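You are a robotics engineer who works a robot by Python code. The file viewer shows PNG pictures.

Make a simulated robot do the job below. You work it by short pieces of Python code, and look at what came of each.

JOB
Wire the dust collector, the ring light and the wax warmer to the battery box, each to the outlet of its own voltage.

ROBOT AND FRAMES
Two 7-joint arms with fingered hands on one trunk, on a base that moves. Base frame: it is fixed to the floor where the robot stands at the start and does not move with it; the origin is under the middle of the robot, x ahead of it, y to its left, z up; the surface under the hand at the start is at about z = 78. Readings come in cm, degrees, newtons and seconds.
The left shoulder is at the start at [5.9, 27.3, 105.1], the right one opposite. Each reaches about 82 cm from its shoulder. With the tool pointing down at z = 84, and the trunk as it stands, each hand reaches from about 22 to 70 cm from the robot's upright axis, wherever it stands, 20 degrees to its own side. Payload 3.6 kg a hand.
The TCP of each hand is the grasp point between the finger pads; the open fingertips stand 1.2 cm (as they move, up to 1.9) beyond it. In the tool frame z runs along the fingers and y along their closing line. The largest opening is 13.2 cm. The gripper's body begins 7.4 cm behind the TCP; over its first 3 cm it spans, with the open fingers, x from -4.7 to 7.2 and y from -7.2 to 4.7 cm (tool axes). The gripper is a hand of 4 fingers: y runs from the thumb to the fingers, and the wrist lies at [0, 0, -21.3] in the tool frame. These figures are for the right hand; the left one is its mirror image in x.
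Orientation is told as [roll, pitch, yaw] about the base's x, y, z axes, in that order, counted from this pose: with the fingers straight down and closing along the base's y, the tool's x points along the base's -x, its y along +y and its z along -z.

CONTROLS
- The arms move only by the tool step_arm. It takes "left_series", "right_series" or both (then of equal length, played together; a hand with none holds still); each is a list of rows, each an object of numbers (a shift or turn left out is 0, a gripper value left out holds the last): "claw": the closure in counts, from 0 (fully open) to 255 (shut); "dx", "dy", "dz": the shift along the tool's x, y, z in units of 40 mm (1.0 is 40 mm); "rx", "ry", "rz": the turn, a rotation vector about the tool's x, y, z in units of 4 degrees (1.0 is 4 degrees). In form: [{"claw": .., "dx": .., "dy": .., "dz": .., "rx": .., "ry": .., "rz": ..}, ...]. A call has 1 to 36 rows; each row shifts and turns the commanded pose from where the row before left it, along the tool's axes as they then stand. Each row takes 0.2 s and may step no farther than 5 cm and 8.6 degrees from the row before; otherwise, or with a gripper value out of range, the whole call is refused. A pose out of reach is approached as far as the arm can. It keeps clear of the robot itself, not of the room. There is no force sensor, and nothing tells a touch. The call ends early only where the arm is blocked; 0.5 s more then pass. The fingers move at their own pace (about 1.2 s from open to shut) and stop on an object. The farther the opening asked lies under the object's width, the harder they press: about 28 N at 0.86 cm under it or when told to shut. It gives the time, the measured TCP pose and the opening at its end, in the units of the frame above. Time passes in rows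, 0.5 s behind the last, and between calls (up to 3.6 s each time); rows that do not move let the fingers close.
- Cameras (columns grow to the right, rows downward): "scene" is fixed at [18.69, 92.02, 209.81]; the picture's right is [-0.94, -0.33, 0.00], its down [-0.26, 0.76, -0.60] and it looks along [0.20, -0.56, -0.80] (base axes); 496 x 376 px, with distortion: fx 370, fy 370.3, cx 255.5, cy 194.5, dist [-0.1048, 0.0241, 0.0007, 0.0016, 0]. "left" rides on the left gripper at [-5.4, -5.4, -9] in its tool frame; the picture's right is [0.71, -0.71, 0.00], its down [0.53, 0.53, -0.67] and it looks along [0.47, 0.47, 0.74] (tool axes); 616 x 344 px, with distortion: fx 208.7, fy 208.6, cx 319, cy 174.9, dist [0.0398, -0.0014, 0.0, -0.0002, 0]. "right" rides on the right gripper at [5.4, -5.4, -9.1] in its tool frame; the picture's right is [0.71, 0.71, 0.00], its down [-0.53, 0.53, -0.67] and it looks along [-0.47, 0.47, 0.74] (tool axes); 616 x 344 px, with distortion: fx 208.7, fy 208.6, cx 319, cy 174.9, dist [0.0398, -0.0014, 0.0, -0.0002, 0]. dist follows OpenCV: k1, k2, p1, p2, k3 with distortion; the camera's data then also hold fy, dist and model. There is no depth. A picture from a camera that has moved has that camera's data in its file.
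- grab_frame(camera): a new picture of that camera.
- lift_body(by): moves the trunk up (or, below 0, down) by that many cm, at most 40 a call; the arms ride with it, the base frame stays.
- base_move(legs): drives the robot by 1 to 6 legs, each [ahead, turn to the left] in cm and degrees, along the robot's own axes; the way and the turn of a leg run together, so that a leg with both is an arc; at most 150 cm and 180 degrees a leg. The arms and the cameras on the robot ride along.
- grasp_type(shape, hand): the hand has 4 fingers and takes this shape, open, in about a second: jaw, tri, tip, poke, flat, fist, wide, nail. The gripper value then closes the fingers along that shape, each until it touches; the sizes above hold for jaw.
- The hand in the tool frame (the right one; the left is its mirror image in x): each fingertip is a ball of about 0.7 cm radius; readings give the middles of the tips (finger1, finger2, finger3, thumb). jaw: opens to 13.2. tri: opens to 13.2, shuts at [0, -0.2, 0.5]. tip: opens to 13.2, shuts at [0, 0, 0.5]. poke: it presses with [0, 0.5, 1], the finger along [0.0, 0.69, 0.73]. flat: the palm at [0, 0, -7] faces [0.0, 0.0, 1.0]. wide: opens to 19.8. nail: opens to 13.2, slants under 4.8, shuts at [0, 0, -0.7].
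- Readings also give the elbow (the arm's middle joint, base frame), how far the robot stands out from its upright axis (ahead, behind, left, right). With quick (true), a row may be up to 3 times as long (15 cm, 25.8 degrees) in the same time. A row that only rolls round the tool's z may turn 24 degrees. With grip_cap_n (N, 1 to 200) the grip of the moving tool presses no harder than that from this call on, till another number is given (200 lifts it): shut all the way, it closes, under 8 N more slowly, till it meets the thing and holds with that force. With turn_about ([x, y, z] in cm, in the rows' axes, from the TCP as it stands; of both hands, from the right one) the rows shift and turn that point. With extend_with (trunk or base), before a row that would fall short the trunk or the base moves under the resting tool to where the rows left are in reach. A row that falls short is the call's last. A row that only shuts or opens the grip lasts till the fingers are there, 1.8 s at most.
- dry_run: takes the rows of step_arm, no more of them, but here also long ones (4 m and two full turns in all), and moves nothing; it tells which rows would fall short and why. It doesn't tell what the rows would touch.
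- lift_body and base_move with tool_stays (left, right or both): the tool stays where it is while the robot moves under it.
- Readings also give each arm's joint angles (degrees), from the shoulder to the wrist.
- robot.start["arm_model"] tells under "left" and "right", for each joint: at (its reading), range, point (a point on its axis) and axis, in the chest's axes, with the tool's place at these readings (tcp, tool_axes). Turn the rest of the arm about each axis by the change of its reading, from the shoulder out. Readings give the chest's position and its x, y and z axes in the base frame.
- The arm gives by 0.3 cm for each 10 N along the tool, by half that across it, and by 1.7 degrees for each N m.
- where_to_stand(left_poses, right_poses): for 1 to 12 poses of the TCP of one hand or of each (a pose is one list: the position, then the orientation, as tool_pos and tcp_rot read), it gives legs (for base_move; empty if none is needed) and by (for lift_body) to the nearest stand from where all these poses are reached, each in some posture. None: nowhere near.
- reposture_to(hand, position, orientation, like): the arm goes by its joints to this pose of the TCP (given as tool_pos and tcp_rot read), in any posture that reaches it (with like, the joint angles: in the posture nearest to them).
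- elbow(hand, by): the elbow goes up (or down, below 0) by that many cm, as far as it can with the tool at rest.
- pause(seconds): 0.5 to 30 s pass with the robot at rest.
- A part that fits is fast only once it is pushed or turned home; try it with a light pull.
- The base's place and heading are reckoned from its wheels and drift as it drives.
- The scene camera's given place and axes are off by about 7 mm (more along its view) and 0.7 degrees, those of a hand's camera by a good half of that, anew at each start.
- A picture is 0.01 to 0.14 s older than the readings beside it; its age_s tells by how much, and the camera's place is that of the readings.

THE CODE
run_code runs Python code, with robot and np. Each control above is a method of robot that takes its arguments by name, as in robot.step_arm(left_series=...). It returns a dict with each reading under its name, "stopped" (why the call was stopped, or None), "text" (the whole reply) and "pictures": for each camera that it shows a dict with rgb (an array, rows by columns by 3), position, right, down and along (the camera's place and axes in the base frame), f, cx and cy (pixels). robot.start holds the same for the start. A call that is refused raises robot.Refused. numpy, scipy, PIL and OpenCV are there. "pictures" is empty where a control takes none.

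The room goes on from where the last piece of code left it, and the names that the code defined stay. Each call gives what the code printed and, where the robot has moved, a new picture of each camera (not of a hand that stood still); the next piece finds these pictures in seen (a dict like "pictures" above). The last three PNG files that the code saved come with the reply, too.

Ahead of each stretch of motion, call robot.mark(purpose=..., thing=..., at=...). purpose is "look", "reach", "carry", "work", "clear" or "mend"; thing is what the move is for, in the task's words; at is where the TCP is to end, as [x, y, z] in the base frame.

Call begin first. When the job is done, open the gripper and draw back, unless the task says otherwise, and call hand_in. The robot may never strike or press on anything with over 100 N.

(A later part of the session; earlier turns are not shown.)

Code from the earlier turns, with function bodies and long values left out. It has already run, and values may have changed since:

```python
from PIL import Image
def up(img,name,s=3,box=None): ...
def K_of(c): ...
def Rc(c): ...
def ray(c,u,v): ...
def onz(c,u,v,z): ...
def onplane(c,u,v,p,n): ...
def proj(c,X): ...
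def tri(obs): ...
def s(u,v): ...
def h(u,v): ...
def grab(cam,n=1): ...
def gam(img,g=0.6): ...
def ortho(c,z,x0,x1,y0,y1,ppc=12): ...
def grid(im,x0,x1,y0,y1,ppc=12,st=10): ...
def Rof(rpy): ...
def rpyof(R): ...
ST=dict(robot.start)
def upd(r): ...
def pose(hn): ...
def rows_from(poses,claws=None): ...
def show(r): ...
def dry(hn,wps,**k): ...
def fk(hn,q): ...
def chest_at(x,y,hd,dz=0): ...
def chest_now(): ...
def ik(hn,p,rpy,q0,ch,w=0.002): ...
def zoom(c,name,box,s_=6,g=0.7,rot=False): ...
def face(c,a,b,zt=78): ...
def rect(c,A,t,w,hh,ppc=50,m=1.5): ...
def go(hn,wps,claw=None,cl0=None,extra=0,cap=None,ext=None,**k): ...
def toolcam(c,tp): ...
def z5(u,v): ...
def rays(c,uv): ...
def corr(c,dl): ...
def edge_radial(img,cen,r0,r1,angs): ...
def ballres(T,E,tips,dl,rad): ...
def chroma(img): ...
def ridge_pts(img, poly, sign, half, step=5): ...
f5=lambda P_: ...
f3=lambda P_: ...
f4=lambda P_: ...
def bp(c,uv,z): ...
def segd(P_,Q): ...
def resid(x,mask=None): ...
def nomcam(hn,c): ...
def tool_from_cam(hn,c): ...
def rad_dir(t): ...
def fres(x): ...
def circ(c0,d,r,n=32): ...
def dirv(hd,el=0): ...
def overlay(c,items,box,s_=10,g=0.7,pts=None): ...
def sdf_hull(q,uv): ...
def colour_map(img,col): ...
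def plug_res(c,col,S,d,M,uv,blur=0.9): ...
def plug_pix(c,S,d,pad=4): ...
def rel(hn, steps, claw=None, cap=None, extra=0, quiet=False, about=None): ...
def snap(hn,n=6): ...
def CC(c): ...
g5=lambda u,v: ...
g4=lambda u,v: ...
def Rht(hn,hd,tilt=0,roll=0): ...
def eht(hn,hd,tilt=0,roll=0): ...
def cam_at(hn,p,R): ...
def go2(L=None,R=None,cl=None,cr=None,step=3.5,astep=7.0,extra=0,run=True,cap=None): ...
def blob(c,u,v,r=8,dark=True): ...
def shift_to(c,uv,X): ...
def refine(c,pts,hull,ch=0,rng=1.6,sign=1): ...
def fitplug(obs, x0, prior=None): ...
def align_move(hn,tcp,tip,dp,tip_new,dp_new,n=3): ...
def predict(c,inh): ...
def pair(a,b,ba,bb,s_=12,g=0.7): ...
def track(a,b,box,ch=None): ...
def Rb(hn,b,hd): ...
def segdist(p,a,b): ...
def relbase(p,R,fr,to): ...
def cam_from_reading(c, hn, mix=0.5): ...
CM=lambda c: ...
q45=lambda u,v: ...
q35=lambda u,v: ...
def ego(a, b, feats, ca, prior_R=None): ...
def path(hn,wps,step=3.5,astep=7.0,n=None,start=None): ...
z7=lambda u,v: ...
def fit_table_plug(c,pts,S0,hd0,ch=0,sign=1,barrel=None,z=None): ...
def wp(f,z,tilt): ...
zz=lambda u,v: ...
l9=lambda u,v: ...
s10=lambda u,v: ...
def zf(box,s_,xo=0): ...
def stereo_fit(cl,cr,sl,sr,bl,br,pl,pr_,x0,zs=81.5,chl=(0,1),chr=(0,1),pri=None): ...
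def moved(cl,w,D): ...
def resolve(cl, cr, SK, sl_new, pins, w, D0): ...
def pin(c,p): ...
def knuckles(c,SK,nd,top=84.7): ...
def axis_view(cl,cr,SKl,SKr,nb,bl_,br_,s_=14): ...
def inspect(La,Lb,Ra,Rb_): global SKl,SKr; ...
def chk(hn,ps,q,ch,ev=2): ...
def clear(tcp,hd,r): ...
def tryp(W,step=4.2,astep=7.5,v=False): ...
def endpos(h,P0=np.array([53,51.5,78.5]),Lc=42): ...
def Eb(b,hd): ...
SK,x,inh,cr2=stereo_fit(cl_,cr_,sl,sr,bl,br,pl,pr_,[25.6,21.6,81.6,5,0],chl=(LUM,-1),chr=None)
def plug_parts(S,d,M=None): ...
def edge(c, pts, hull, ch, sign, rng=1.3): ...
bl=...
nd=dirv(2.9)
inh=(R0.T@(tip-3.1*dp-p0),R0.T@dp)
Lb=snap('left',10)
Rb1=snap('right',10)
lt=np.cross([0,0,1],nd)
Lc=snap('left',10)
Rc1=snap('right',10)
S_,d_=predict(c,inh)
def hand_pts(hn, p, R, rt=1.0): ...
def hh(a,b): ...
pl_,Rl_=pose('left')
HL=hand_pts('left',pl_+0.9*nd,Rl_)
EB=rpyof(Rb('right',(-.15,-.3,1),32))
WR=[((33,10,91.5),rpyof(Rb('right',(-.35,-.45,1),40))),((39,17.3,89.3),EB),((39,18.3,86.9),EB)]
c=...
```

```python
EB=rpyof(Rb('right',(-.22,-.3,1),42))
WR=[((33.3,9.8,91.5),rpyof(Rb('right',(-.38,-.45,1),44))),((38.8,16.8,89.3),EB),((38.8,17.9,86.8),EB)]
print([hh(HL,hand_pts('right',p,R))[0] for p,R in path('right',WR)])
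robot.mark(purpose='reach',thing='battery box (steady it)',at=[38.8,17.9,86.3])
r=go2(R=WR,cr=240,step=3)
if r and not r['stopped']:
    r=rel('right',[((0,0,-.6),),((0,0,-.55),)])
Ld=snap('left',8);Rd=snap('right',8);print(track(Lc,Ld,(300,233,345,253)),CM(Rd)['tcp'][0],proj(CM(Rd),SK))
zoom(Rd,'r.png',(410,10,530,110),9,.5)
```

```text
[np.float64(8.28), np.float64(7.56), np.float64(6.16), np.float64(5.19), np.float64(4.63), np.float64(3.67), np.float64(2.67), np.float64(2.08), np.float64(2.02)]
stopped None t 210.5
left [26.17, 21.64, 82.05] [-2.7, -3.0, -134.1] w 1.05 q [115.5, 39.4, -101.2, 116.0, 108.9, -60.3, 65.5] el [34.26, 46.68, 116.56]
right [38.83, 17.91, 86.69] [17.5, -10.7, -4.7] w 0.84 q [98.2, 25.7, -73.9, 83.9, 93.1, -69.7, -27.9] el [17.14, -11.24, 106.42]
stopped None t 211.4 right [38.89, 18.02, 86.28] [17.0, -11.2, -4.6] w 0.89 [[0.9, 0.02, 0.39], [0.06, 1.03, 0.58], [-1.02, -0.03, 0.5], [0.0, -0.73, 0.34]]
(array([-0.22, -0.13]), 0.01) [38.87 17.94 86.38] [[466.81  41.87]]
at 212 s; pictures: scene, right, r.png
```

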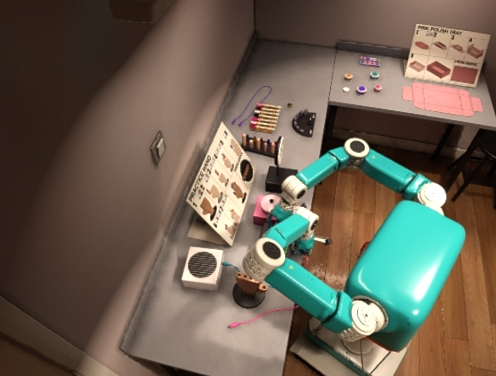

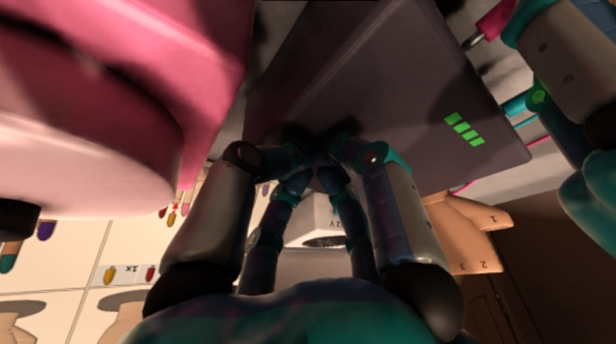

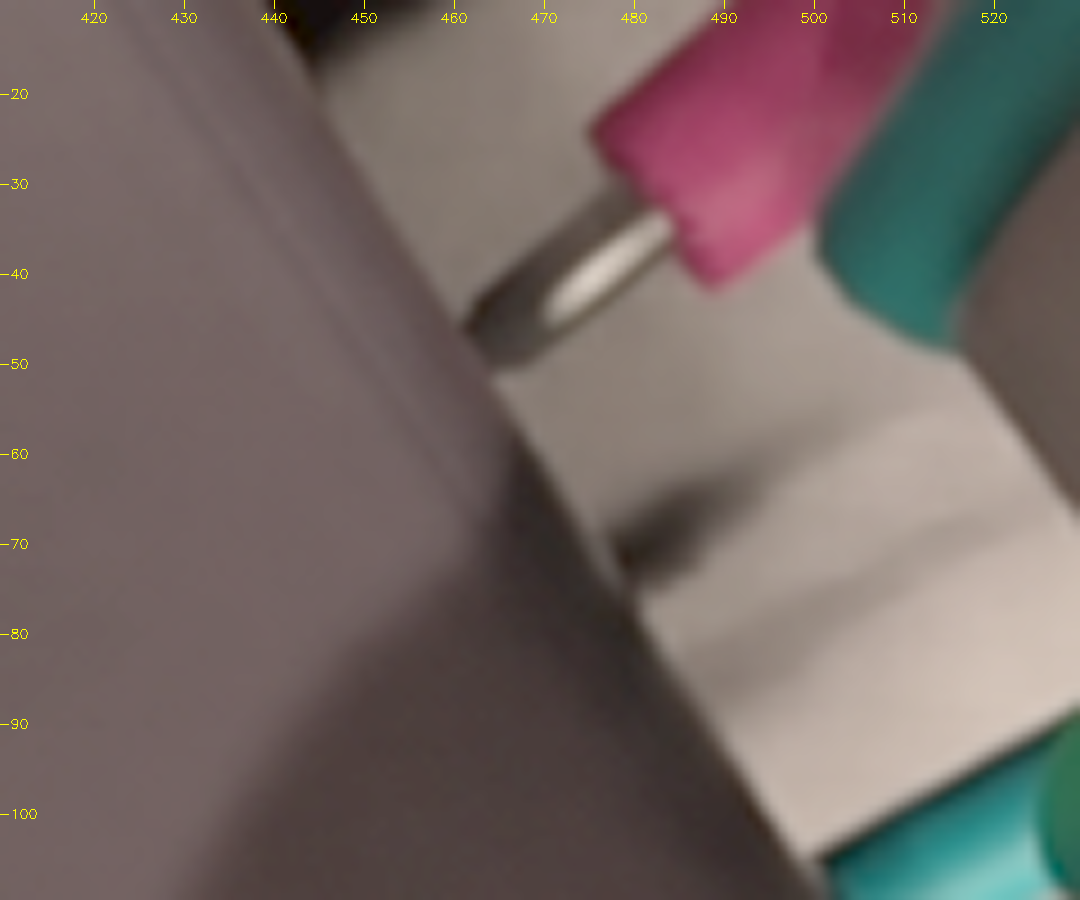

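```python
cR=CM(Rd);Z=zf((410,10,530,110),9)
def along(c,pts,z=81.5): return np.array([onz(c,u,v,z) for u,v in pts])
P_=along(cR,Z([(590,130),(715,292),(652,210),(475,355),(736,0),(808,222)]));print(P_,(P_-SK)@nd,(P_-SK)@lt)
E_=along(cR,Z([(320,100),(490,372),(640,605),(810,860)]),84.6);print('edge',E_,(E_-SK)@nd, 'cam',(cR['position']-SK)@nd)
Bx=[(cR,0,Z([(600,118),(660,66),(730,5),(725,290),(770,255),(805,225),(592,140),(700,280)]),.4),(cR,2,Z([(610,185),(560,228),(510,275),(668,255),(610,305),(550,352),(468,325),(492,372)]),.4)]
cl_=CM(Ld);cR2,e=shift_to(cR,Z([(652,210)])[0],predict(cl_,inh)[0]+2.2*predict(cl_,inh)[1]);print(e)
xx,sd,fu=fitplug([(cR2,)+o[1:] for o in Bx]+[(cl_,0,bl,.3)],np.r_[predict(cl_,inh)[0],5,5]);print(xx,sd,np.round(fu,1))
Image.fromarray(overlay(cR2,[(xx[:3],dirv(xx[3],xx[4]))],(430,0,530,80),10,.5,pts=[SK,np.array([SK,SK-4*nd])])).save('r.png')
```

```text
[[30.22 21.19 81.5 ]
 [29.99 22.81 81.5 ]
 [30.11 21.96 81.5 ]
 [31.   22.09 81.5 ]
 [29.57 21.08 81.5 ]
 [29.55 22.76 81.5 ]] [-0.55 -0.7  -0.62  0.28 -1.2  -1.13] [-0.64  0.99  0.13  0.22 -0.72  0.96]
edge [[31.24 17.34 84.6 ]
 [31.14 19.07 84.6 ]
 [31.04 21.01 84.6 ]
 [30.87 23.88 84.6 ]] [0.27 0.27 0.26 0.24] cam 0.27372396798193255
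[-0.06 -0.13 -0.12]
[27.88 21.52 81.36  7.33  1.67] [0.01 0.04 0.05 1.56 1.87] [ 0.6  0.5  0.4  0.9  0.9  0.3 -0.1 -0.1 -0.3 -0.5 -1.4 -1.7 -1.  -1.1  0.1  0.5 -0.1  1.1  2.5  2.   2.5  1.6  2.1  0.2 -0.6  0.1]
at 212 s; pictures: r.png
```

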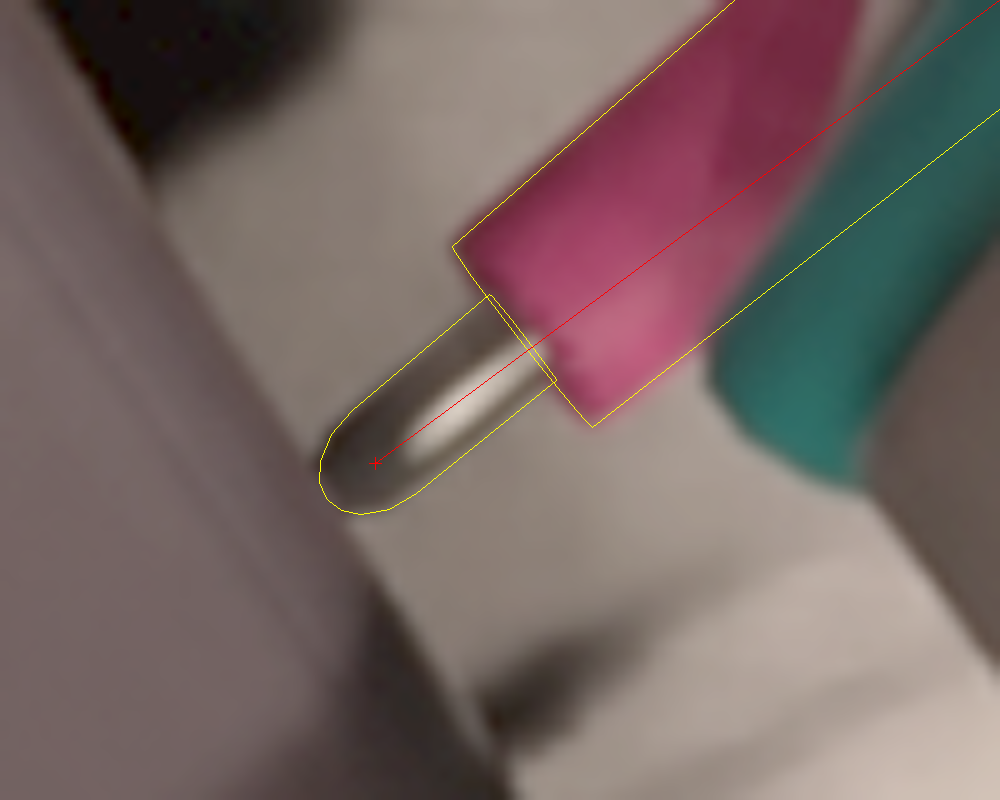

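```python
up=np.array([0,0,1.])
robot.mark(purpose='work',thing='pink plug into the battery box 24 V outlet',at=[27.2,21.8,82.2])
r=rel('left',[(0.3*nd+0.04*up,),(0.3*nd+0.06*lt+0.04*up,),(0.3*nd+0.1*lt+0.07*up,)])
def look2(La_,Ra_,lbox=(300,230,345,250),rbox=(440,108,490,150)):
    Ln=snap('left',6);Rn=snap('right',6);print('label',track(La_,Ln,lbox),'box',track(Ra_,Rn,rbox),CM(Ln)['tcp'][0])
    Image.fromarray(np.hstack([overlay(Ln,[],(290,180,350,260),10,.5),overlay(dict(cR2,rgb=Rn['rgb']),[],(430,0,530,80),10,.5,pts=[np.array([SK+.3*nd,SK-4*nd])])])).save('r.png');return Ln,Rn
Le,Re=look2(Ld,Rd)
```

```text
stopped None t 212.8 left [26.55, 21.77, 82.25] [-2.9, -3.2, -134.2] w 1.03 [[-0.34, 0.06, 0.1], [-0.04, 0.89, 0.34], [0.69, -0.04, 0.36], [-0.04, -0.6, 0.29]]
label (array([-3.49, -6.34]), 0.07) box (array([-1.03, -1.37]), 0.17) [26.56 21.76 82.24]
at 213 s; pictures: scene, left, r.png
```

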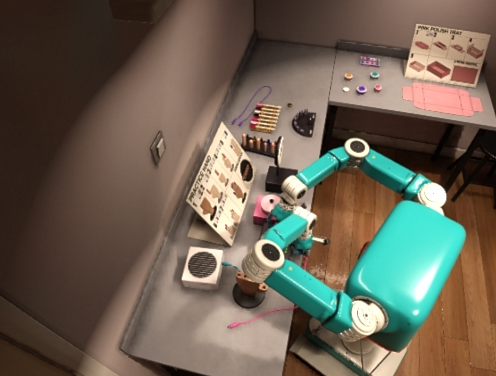

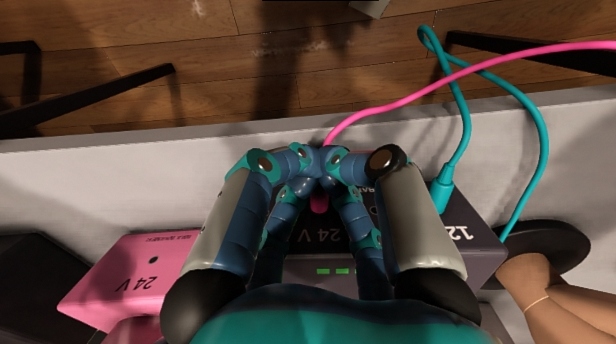

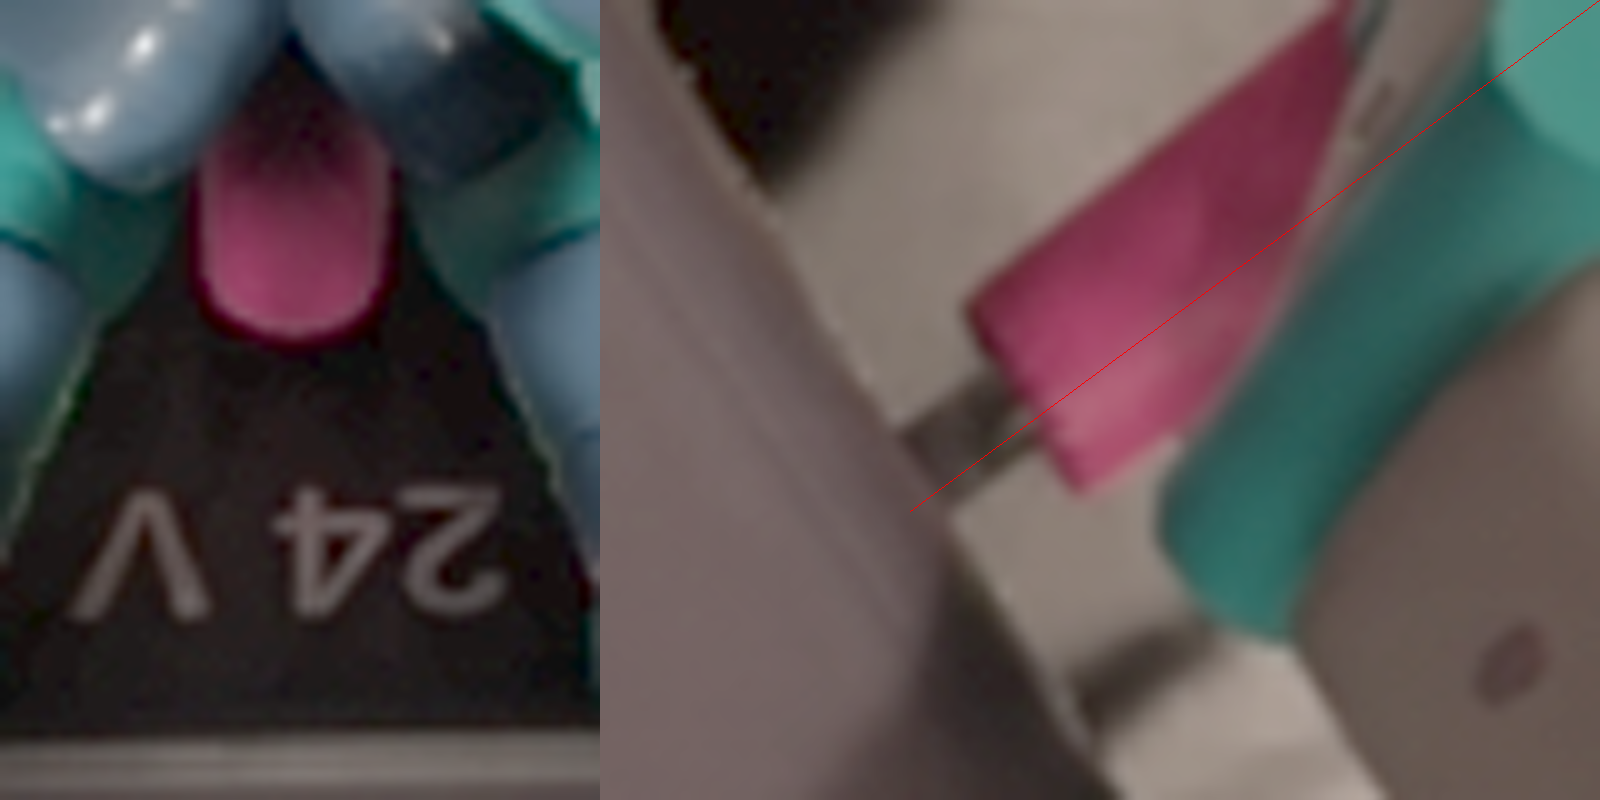

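```python
r=rel('left',[(0.35*nd+0.03*up,),(0.3*nd+0.03*up,)])
Lf,Rf=look2(Le,Re,(300,225,345,245))
```

```text
stopped None t 213.7 left [26.89, 21.86, 82.29] [-3.1, -3.3, -134.4] w 1.03 [[-0.34, 0.06, 0.1], [-0.04, 0.89, 0.34], [0.69, -0.04, 0.36], [-0.04, -0.6, 0.29]]
label (array([-0.72, -4.8 ]), 0.07) box (array([-1.35, -1.62]), 0.05) [26.93 21.88 82.32]
at 214 s; pictures: scene, left, r.png
```

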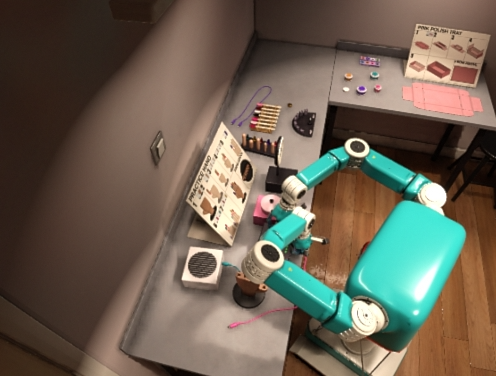

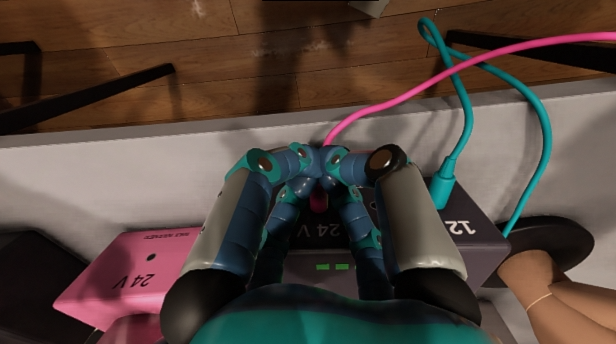

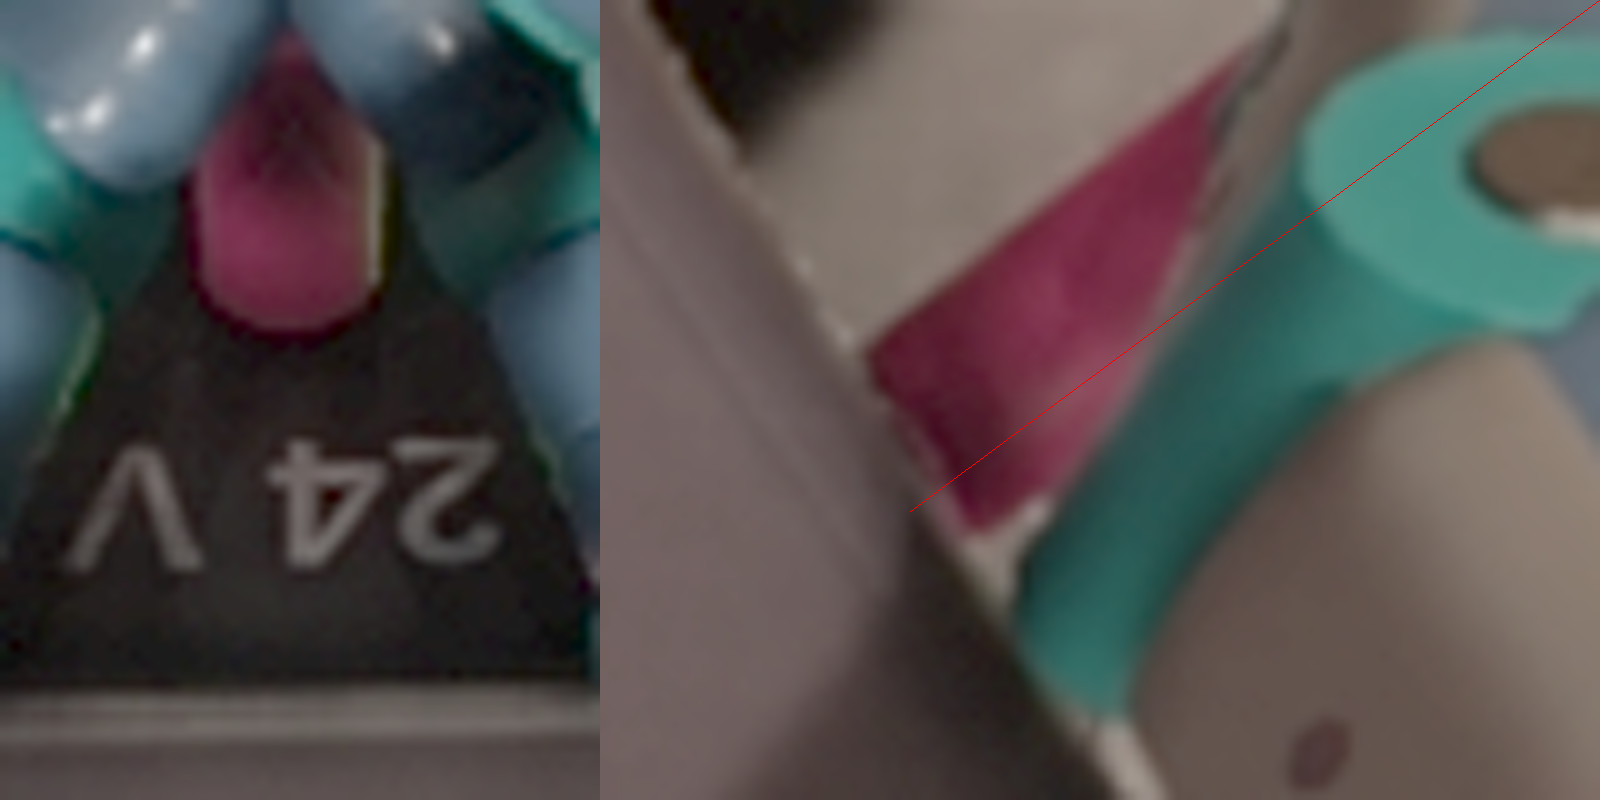

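```python
r=rel('left',[(0.3*nd-0.05*up,-2*lt)],extra=1)
Lg,Rg=look2(Lf,Rf,(300,222,345,240))
```

```text
stopped None t 214.3 left [26.91, 21.83, 82.31] [-2.0, -2.2, -134.4] w 1.03 [[-0.34, 0.06, 0.1], [-0.04, 0.89, 0.34], [0.69, -0.04, 0.36], [-0.04, -0.6, 0.29]]
label (array([ 1.21, -0.85]), 0.05) box (array([-0.28, -0.64]), 0.02) [26.99 21.78 82.31]
at 214 s; pictures: scene, r.png
```

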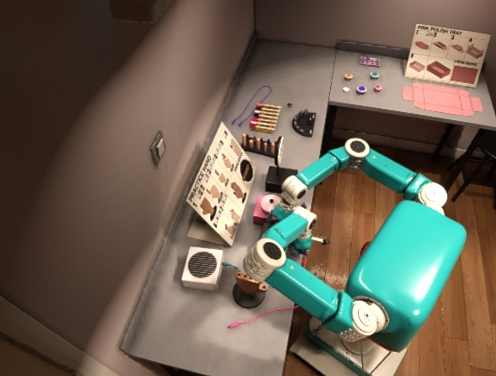

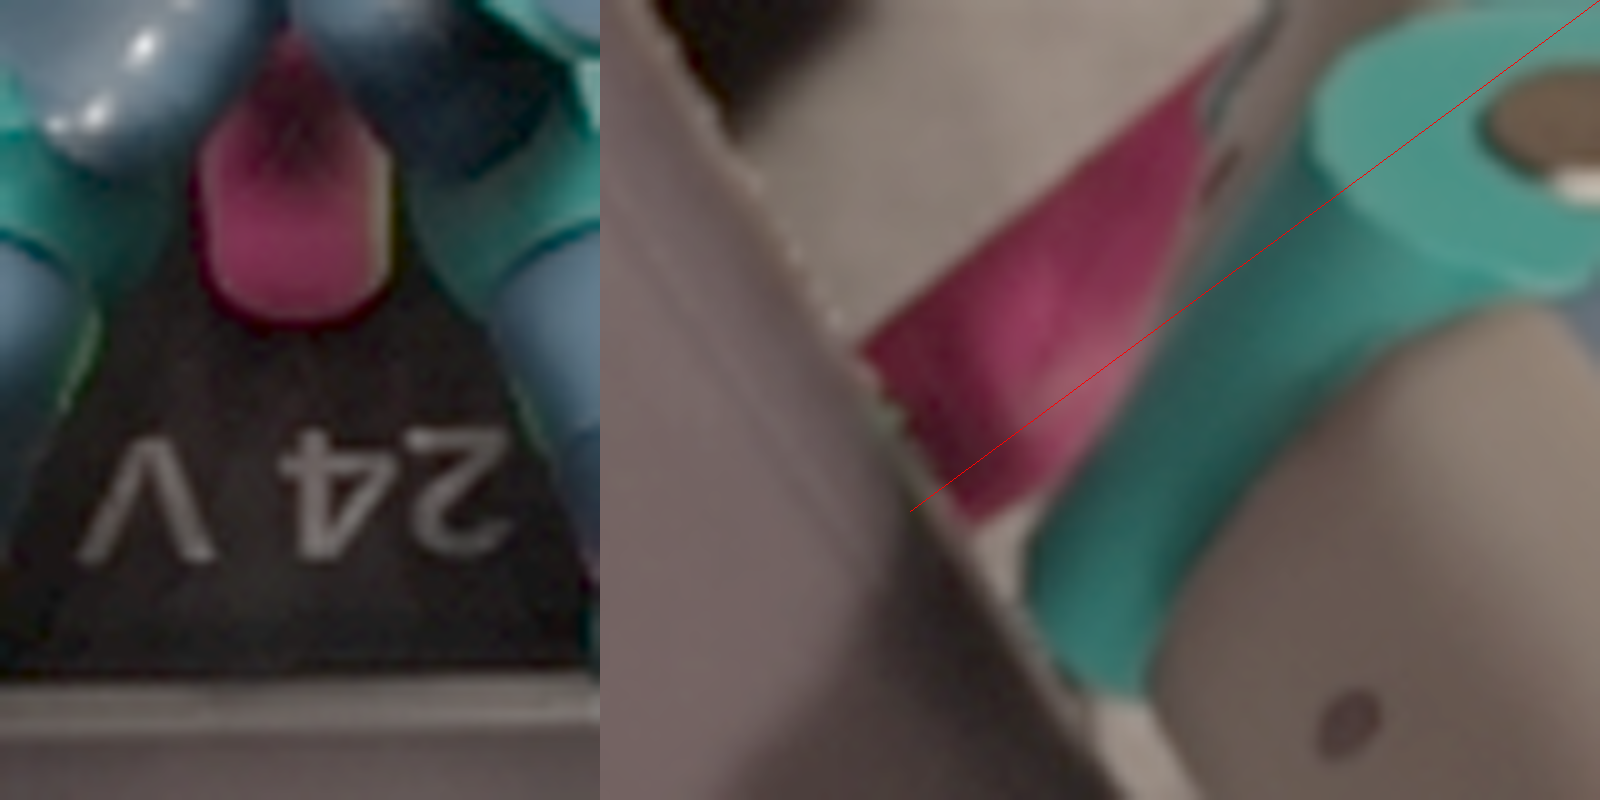

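```python
r=rel('left',[(-0.6*nd,),(-0.55*nd,)],extra=1)
Lh,Rh=look2(Lg,Rg,(300,222,345,240))
```

```text
stopped None t 216.1 left [26.85, 21.74, 82.16] [-1.5, -1.5, -134.3] w 0.7 [[-0.37, 0.0, 0.24], [-0.05, 0.89, 0.36], [0.79, -0.02, 0.37], [-0.01, -0.6, 0.25]]
label (array([0.56, 0.8 ]), 0.03) box (array([ 0.16, -0.11]), 0.02) [26.91 21.71 82.25]
at 216 s; pictures: scene, left, r.png
```

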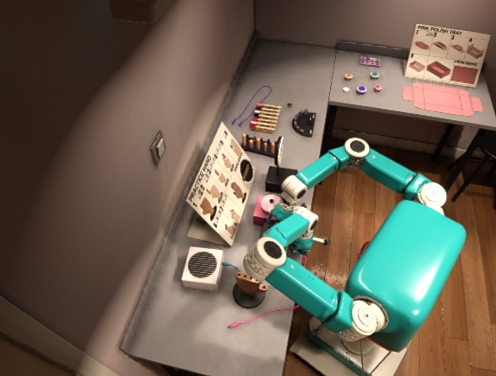

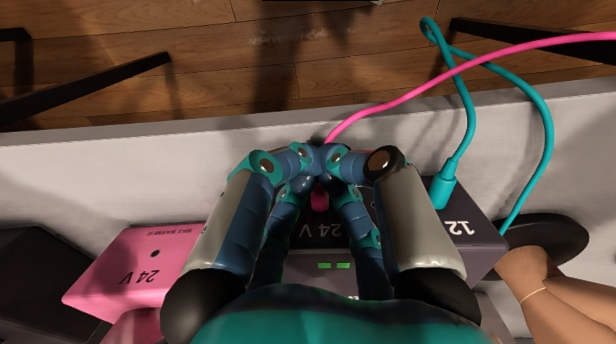

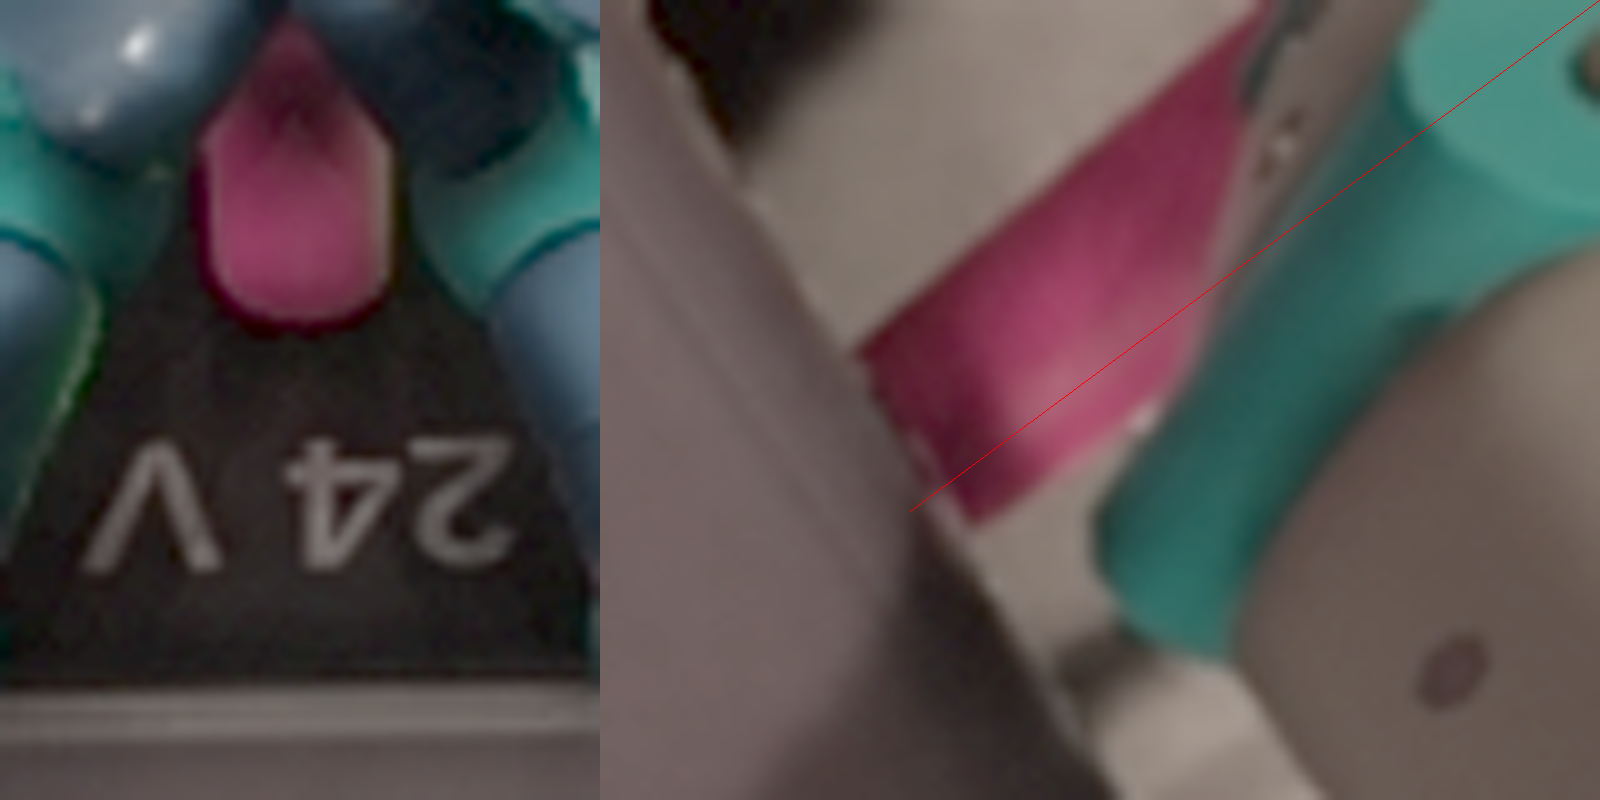

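```python
r=rel('left',[(-0.25*nd,)],extra=1)
Li,Ri=look2(Lh,Rh,(300,222,345,240))
```

```text
stopped None t 217.0 left [26.9, 21.74, 82.19] [-1.3, -1.3, -134.4] w 0.61 [[-0.39, -0.04, 0.16], [-0.05, 0.89, 0.36], [0.79, -0.02, 0.37], [-0.01, -0.49, 0.34]]
label (array([-0.45,  1.65]), 0.03) box (array([-0.3 , -0.08]), 0.0) [26.86 21.78 82.22]
at 217 s; pictures: scene, r.png
```

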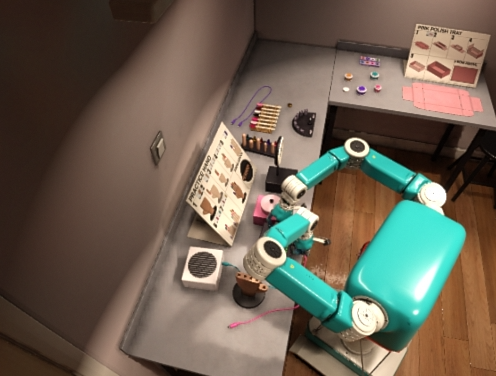

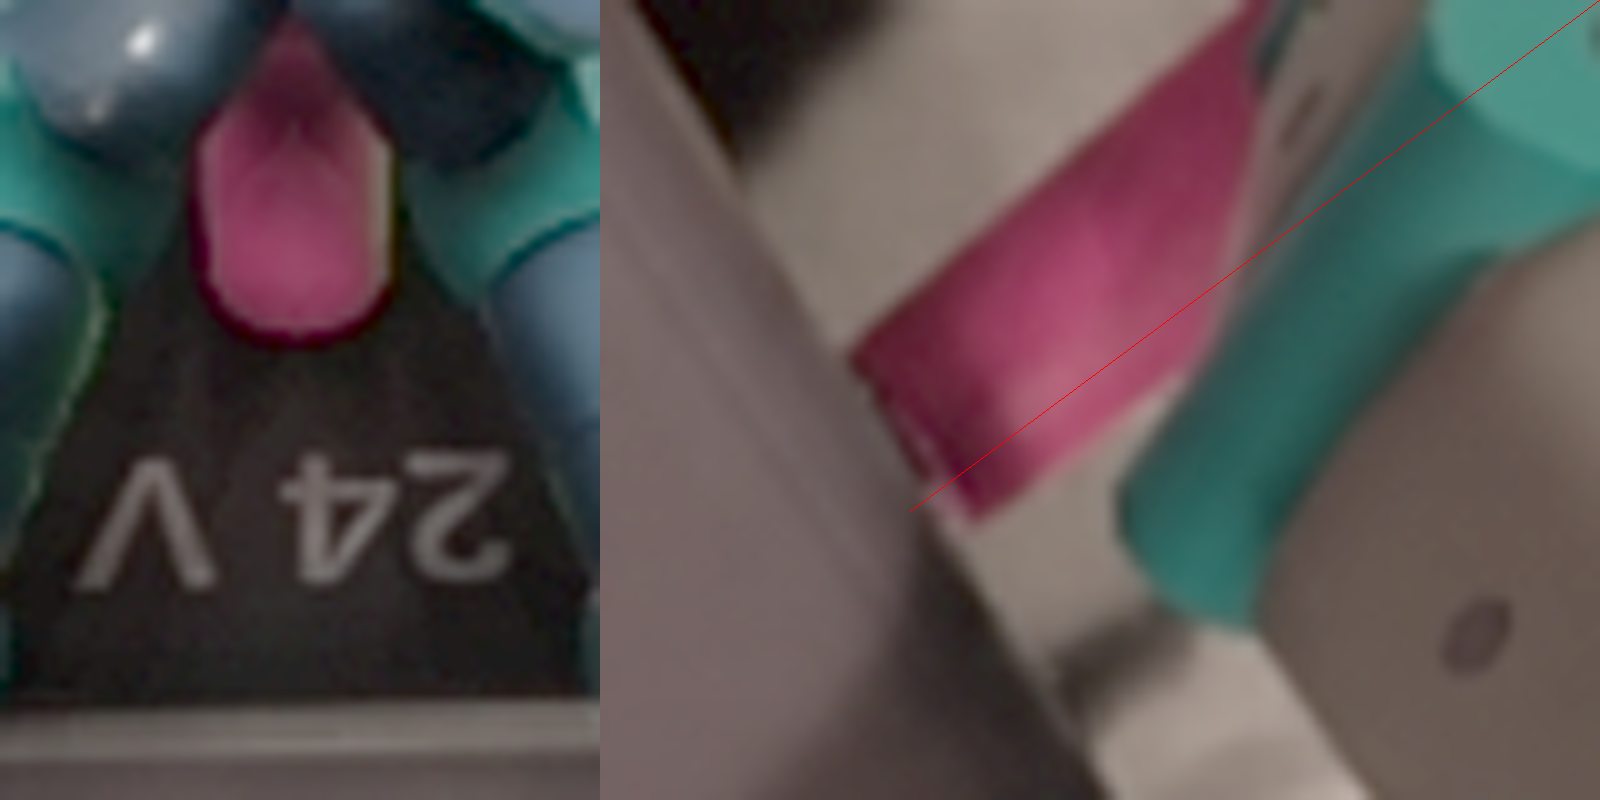

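```python
robot.mark(purpose='clear',thing='pink plug in the battery box',at=[25.9,21.7,85.3])
r=rel('left',[(0.1*nd,),(-0.1*nd,),(-0.3*nd+0.9*up,),(-0.5*nd+2.2*up,)],claw=[235,218,218,210])
Lj,Rj=look2(Li,Ri,(300,222,345,240))
sc=grab('scene',8);zoom(sc,'s.png',(215,295,315,345),12)
```

```text
stopped None t 218.7 left [25.79, 21.82, 85.33] [-1.4, -1.5, -134.2] w 2.33 [[-1.78, 0.05, 0.51], [0.04, 1.91, 0.42], [1.79, -0.07, 0.5], [-0.01, -1.78, 0.5]]
label (array([-6.67, -6.94]), 1.52) box (array([0.29, 0.29]), 0.02) [25.84 21.82 85.3 ]
at 219 s; pictures: scene, left, r.png, s.png
```

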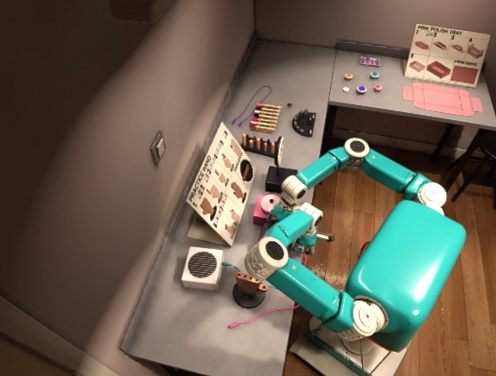

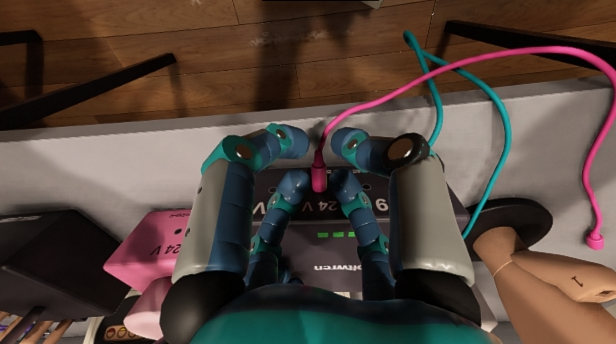

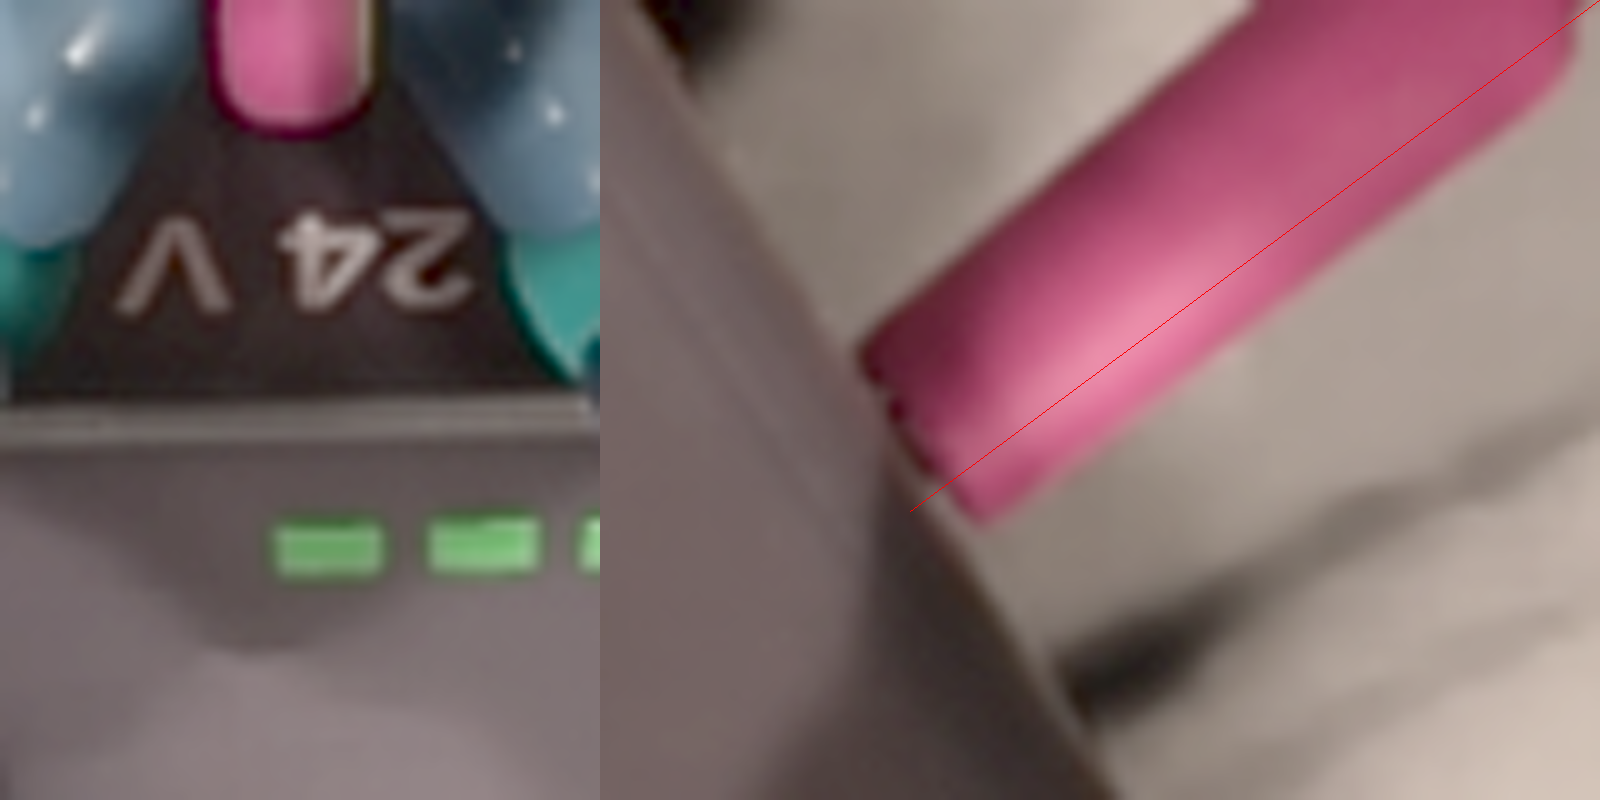

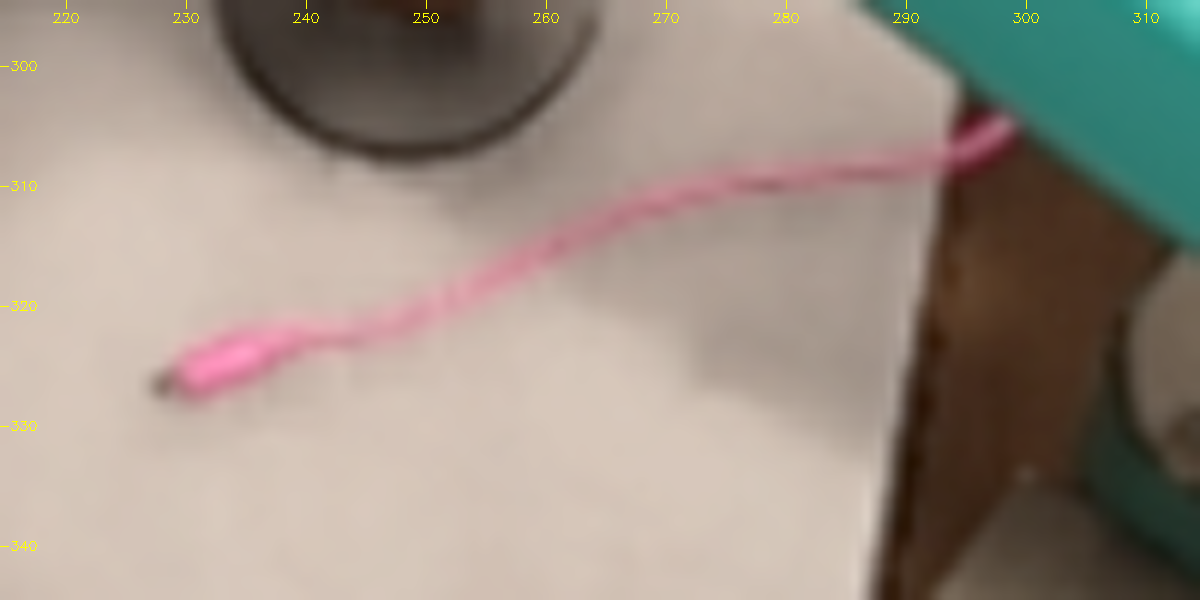

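```python
off=np.array([2.3,-.4,-.7])
a_,b_=[onz(sc,u,v,79.4)+off for u,v in[(236.2,323.6),(229.2,326.1)]];hd1=np.degrees(np.arctan2(*(b_-a_)[1::-1]));print(a_,b_,hd1,onz(CM(Lj),593,238,78.68))
pg=np.r_[(a_-1.6*dirv(hd1-4))[:2],84]
WL=[((25.5,25,91),eht('left',3)),((28.5,44,98.5),eht('left',18)),((36,53.3,93),eht('left',hd1-6)),(pg,eht('left',hd1-4))]
WR=[((38.3,17,90),EB),((33.5,5,93),eht('right',48,33)),((32.4,-7.5,91.5),eht('right',52,45))]
ch=chest_now();chk('left',path('left',WL),np.array(ST['left_joint angles']),ch);chk('right',path('right',WR),np.array(ST['right_joint angles']),ch)
n=len(path('left',WL))-1
print([hh(hand_pts('left',*a),hand_pts('right',*b))[0] for a,b in zip(path('left',WL,n=n),path('right',WR,n=n))][:6])
go2(L=WL,R=WR,cl=185,cr=235,run=False)
```

```text
[40.67 55.93 78.7 ] [42.68 57.58 78.7 ] 39.4981649831764 [41.36 55.68 78.68]
0 [25.8 21.8 85.3] [119.  41. -99. 117. 111. -63.  66.] 0.0 [ 34.  47. 119.]
2 [25.5 24.  89.9] [123.  47. -97. 121. 115. -67.  67.] 0.0 [ 32.  50. 121.]
4 [25.7 29.1 93.9] [127.  58. -95. 128. 120. -71.  66.] 0.0 [ 31.  56. 123.]
6 [26.5 35.  96.5] [130.  72. -96. 133. 123. -76.  64.] 0.0 [ 28.  63. 123.]
8 [27.7 41.1 98.2] [132.  85. -97. 135. 125. -83.  60.] 0.0 [ 25.  70. 121.]
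10 [30.1 47.1 97.9] [ 130.   97. -100.  135.  121.  -89.   56.] 0.0 [ 22.  75. 118.]
12 [33.9 51.6 95.2] [ 126.  104. -104.  130.  114.  -89.   52.] 0.0 [ 20.  77. 116.]
14 [37.4 54.2 90.5] [ 119.  104. -109.  126.  107.  -82.   49.] 0.0 [ 20.  77. 115.]
16 [39.1 55.  85.1] [ 112.  101. -114.  124.  101.  -73.   48.] 0.0 [ 22.  77. 114.]
17 [39.4 55.  84. ] [ 111.  100. -115.  123.  100.  -71.   48.] 0.0 [ 22.  76. 114.]
0 [38.9 18.2 86.5] [ 97.  25. -74.  84.  92. -69. -28.] 0.0 [ 17. -11. 106.]
2 [37.9 16.2 90.6] [100.  30. -72.  87.  96. -72. -28.] 0.0 [ 16. -13. 109.]
4 [35.4 10.9 92.4] [ 96.  44. -68. 102.  94. -69. -30.] 0.0 [ 12. -19. 109.]
6 [33.5  5.  93. ] [ 89.  57. -65. 111.  95. -63. -38.] 0.0 [  7. -25. 108.]
8 [32.7 -1.1 92.7] [ 81.  68. -61. 112. 101. -56. -53.] 0.0 [  1. -29. 106.]
10 [32.4 -6.4 91.8] [ 73.  74. -58. 108. 112. -53. -71.] 0.0 [ -3. -30. 105.]
11 [32.4 -7.5 91.5] [ 72.  75. -57. 107. 114. -52. -75.] 0.0 [ -3. -31. 105.]
[np.float64(2.88), np.float64(3.77), np.float64(5.27), np.float64(7.51), np.float64(9.96), np.float64(13.37)]
17 DRY: every row is in reach
left fingertips at the last pose, as now bent (base frame): [[39.1, 53.2, 83.6], [41.2, 54.7, 83.6], [39.7, 56.7, 83.6], [37.6, 55.3, 83.6]]
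right fingertips at the last pose, as now bent (base frame): [[31.5, -7.3, 89.7], [32.2, -6.4, 90.7], [33.4, -7.4, 90.8], [32.7, -8.3, 89.8]]
at 219 s; pictures: scene
```

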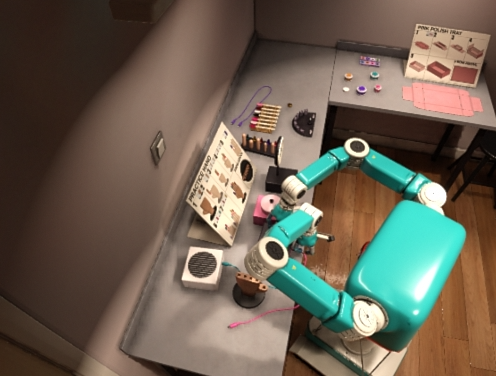

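```python
robot.mark(purpose='reach',thing='free end of the pink cable',at=[float(v) for v in pg])
r=go2(L=WL,R=WR,cl=188,cr=235)
L1=snap('left',6);R1_=snap('right',8)
zoom(L1,'l.png',(270,90,380,200),9);zoom(R1_,'r.png',(100,0,420,180),4,.5)
```

```text
stopped None t 223.2
left [39.28, 55.09, 84.09] [0.1, 0.2, -99.5] w 3.42 q [108.3, 101.2, -111.2, 123.8, 99.8, -71.5, 48.1] el [22.11, 76.55, 114.19]
right [32.3, -7.6, 90.61] [34.9, -29.4, -2.9] w 1.02 q [68.6, 73.7, -54.4, 107.2, 111.4, -53.3, -73.6] el [-3.3, -30.69, 103.94]
at 223 s; pictures: scene, right, left, l.png, r.png
```

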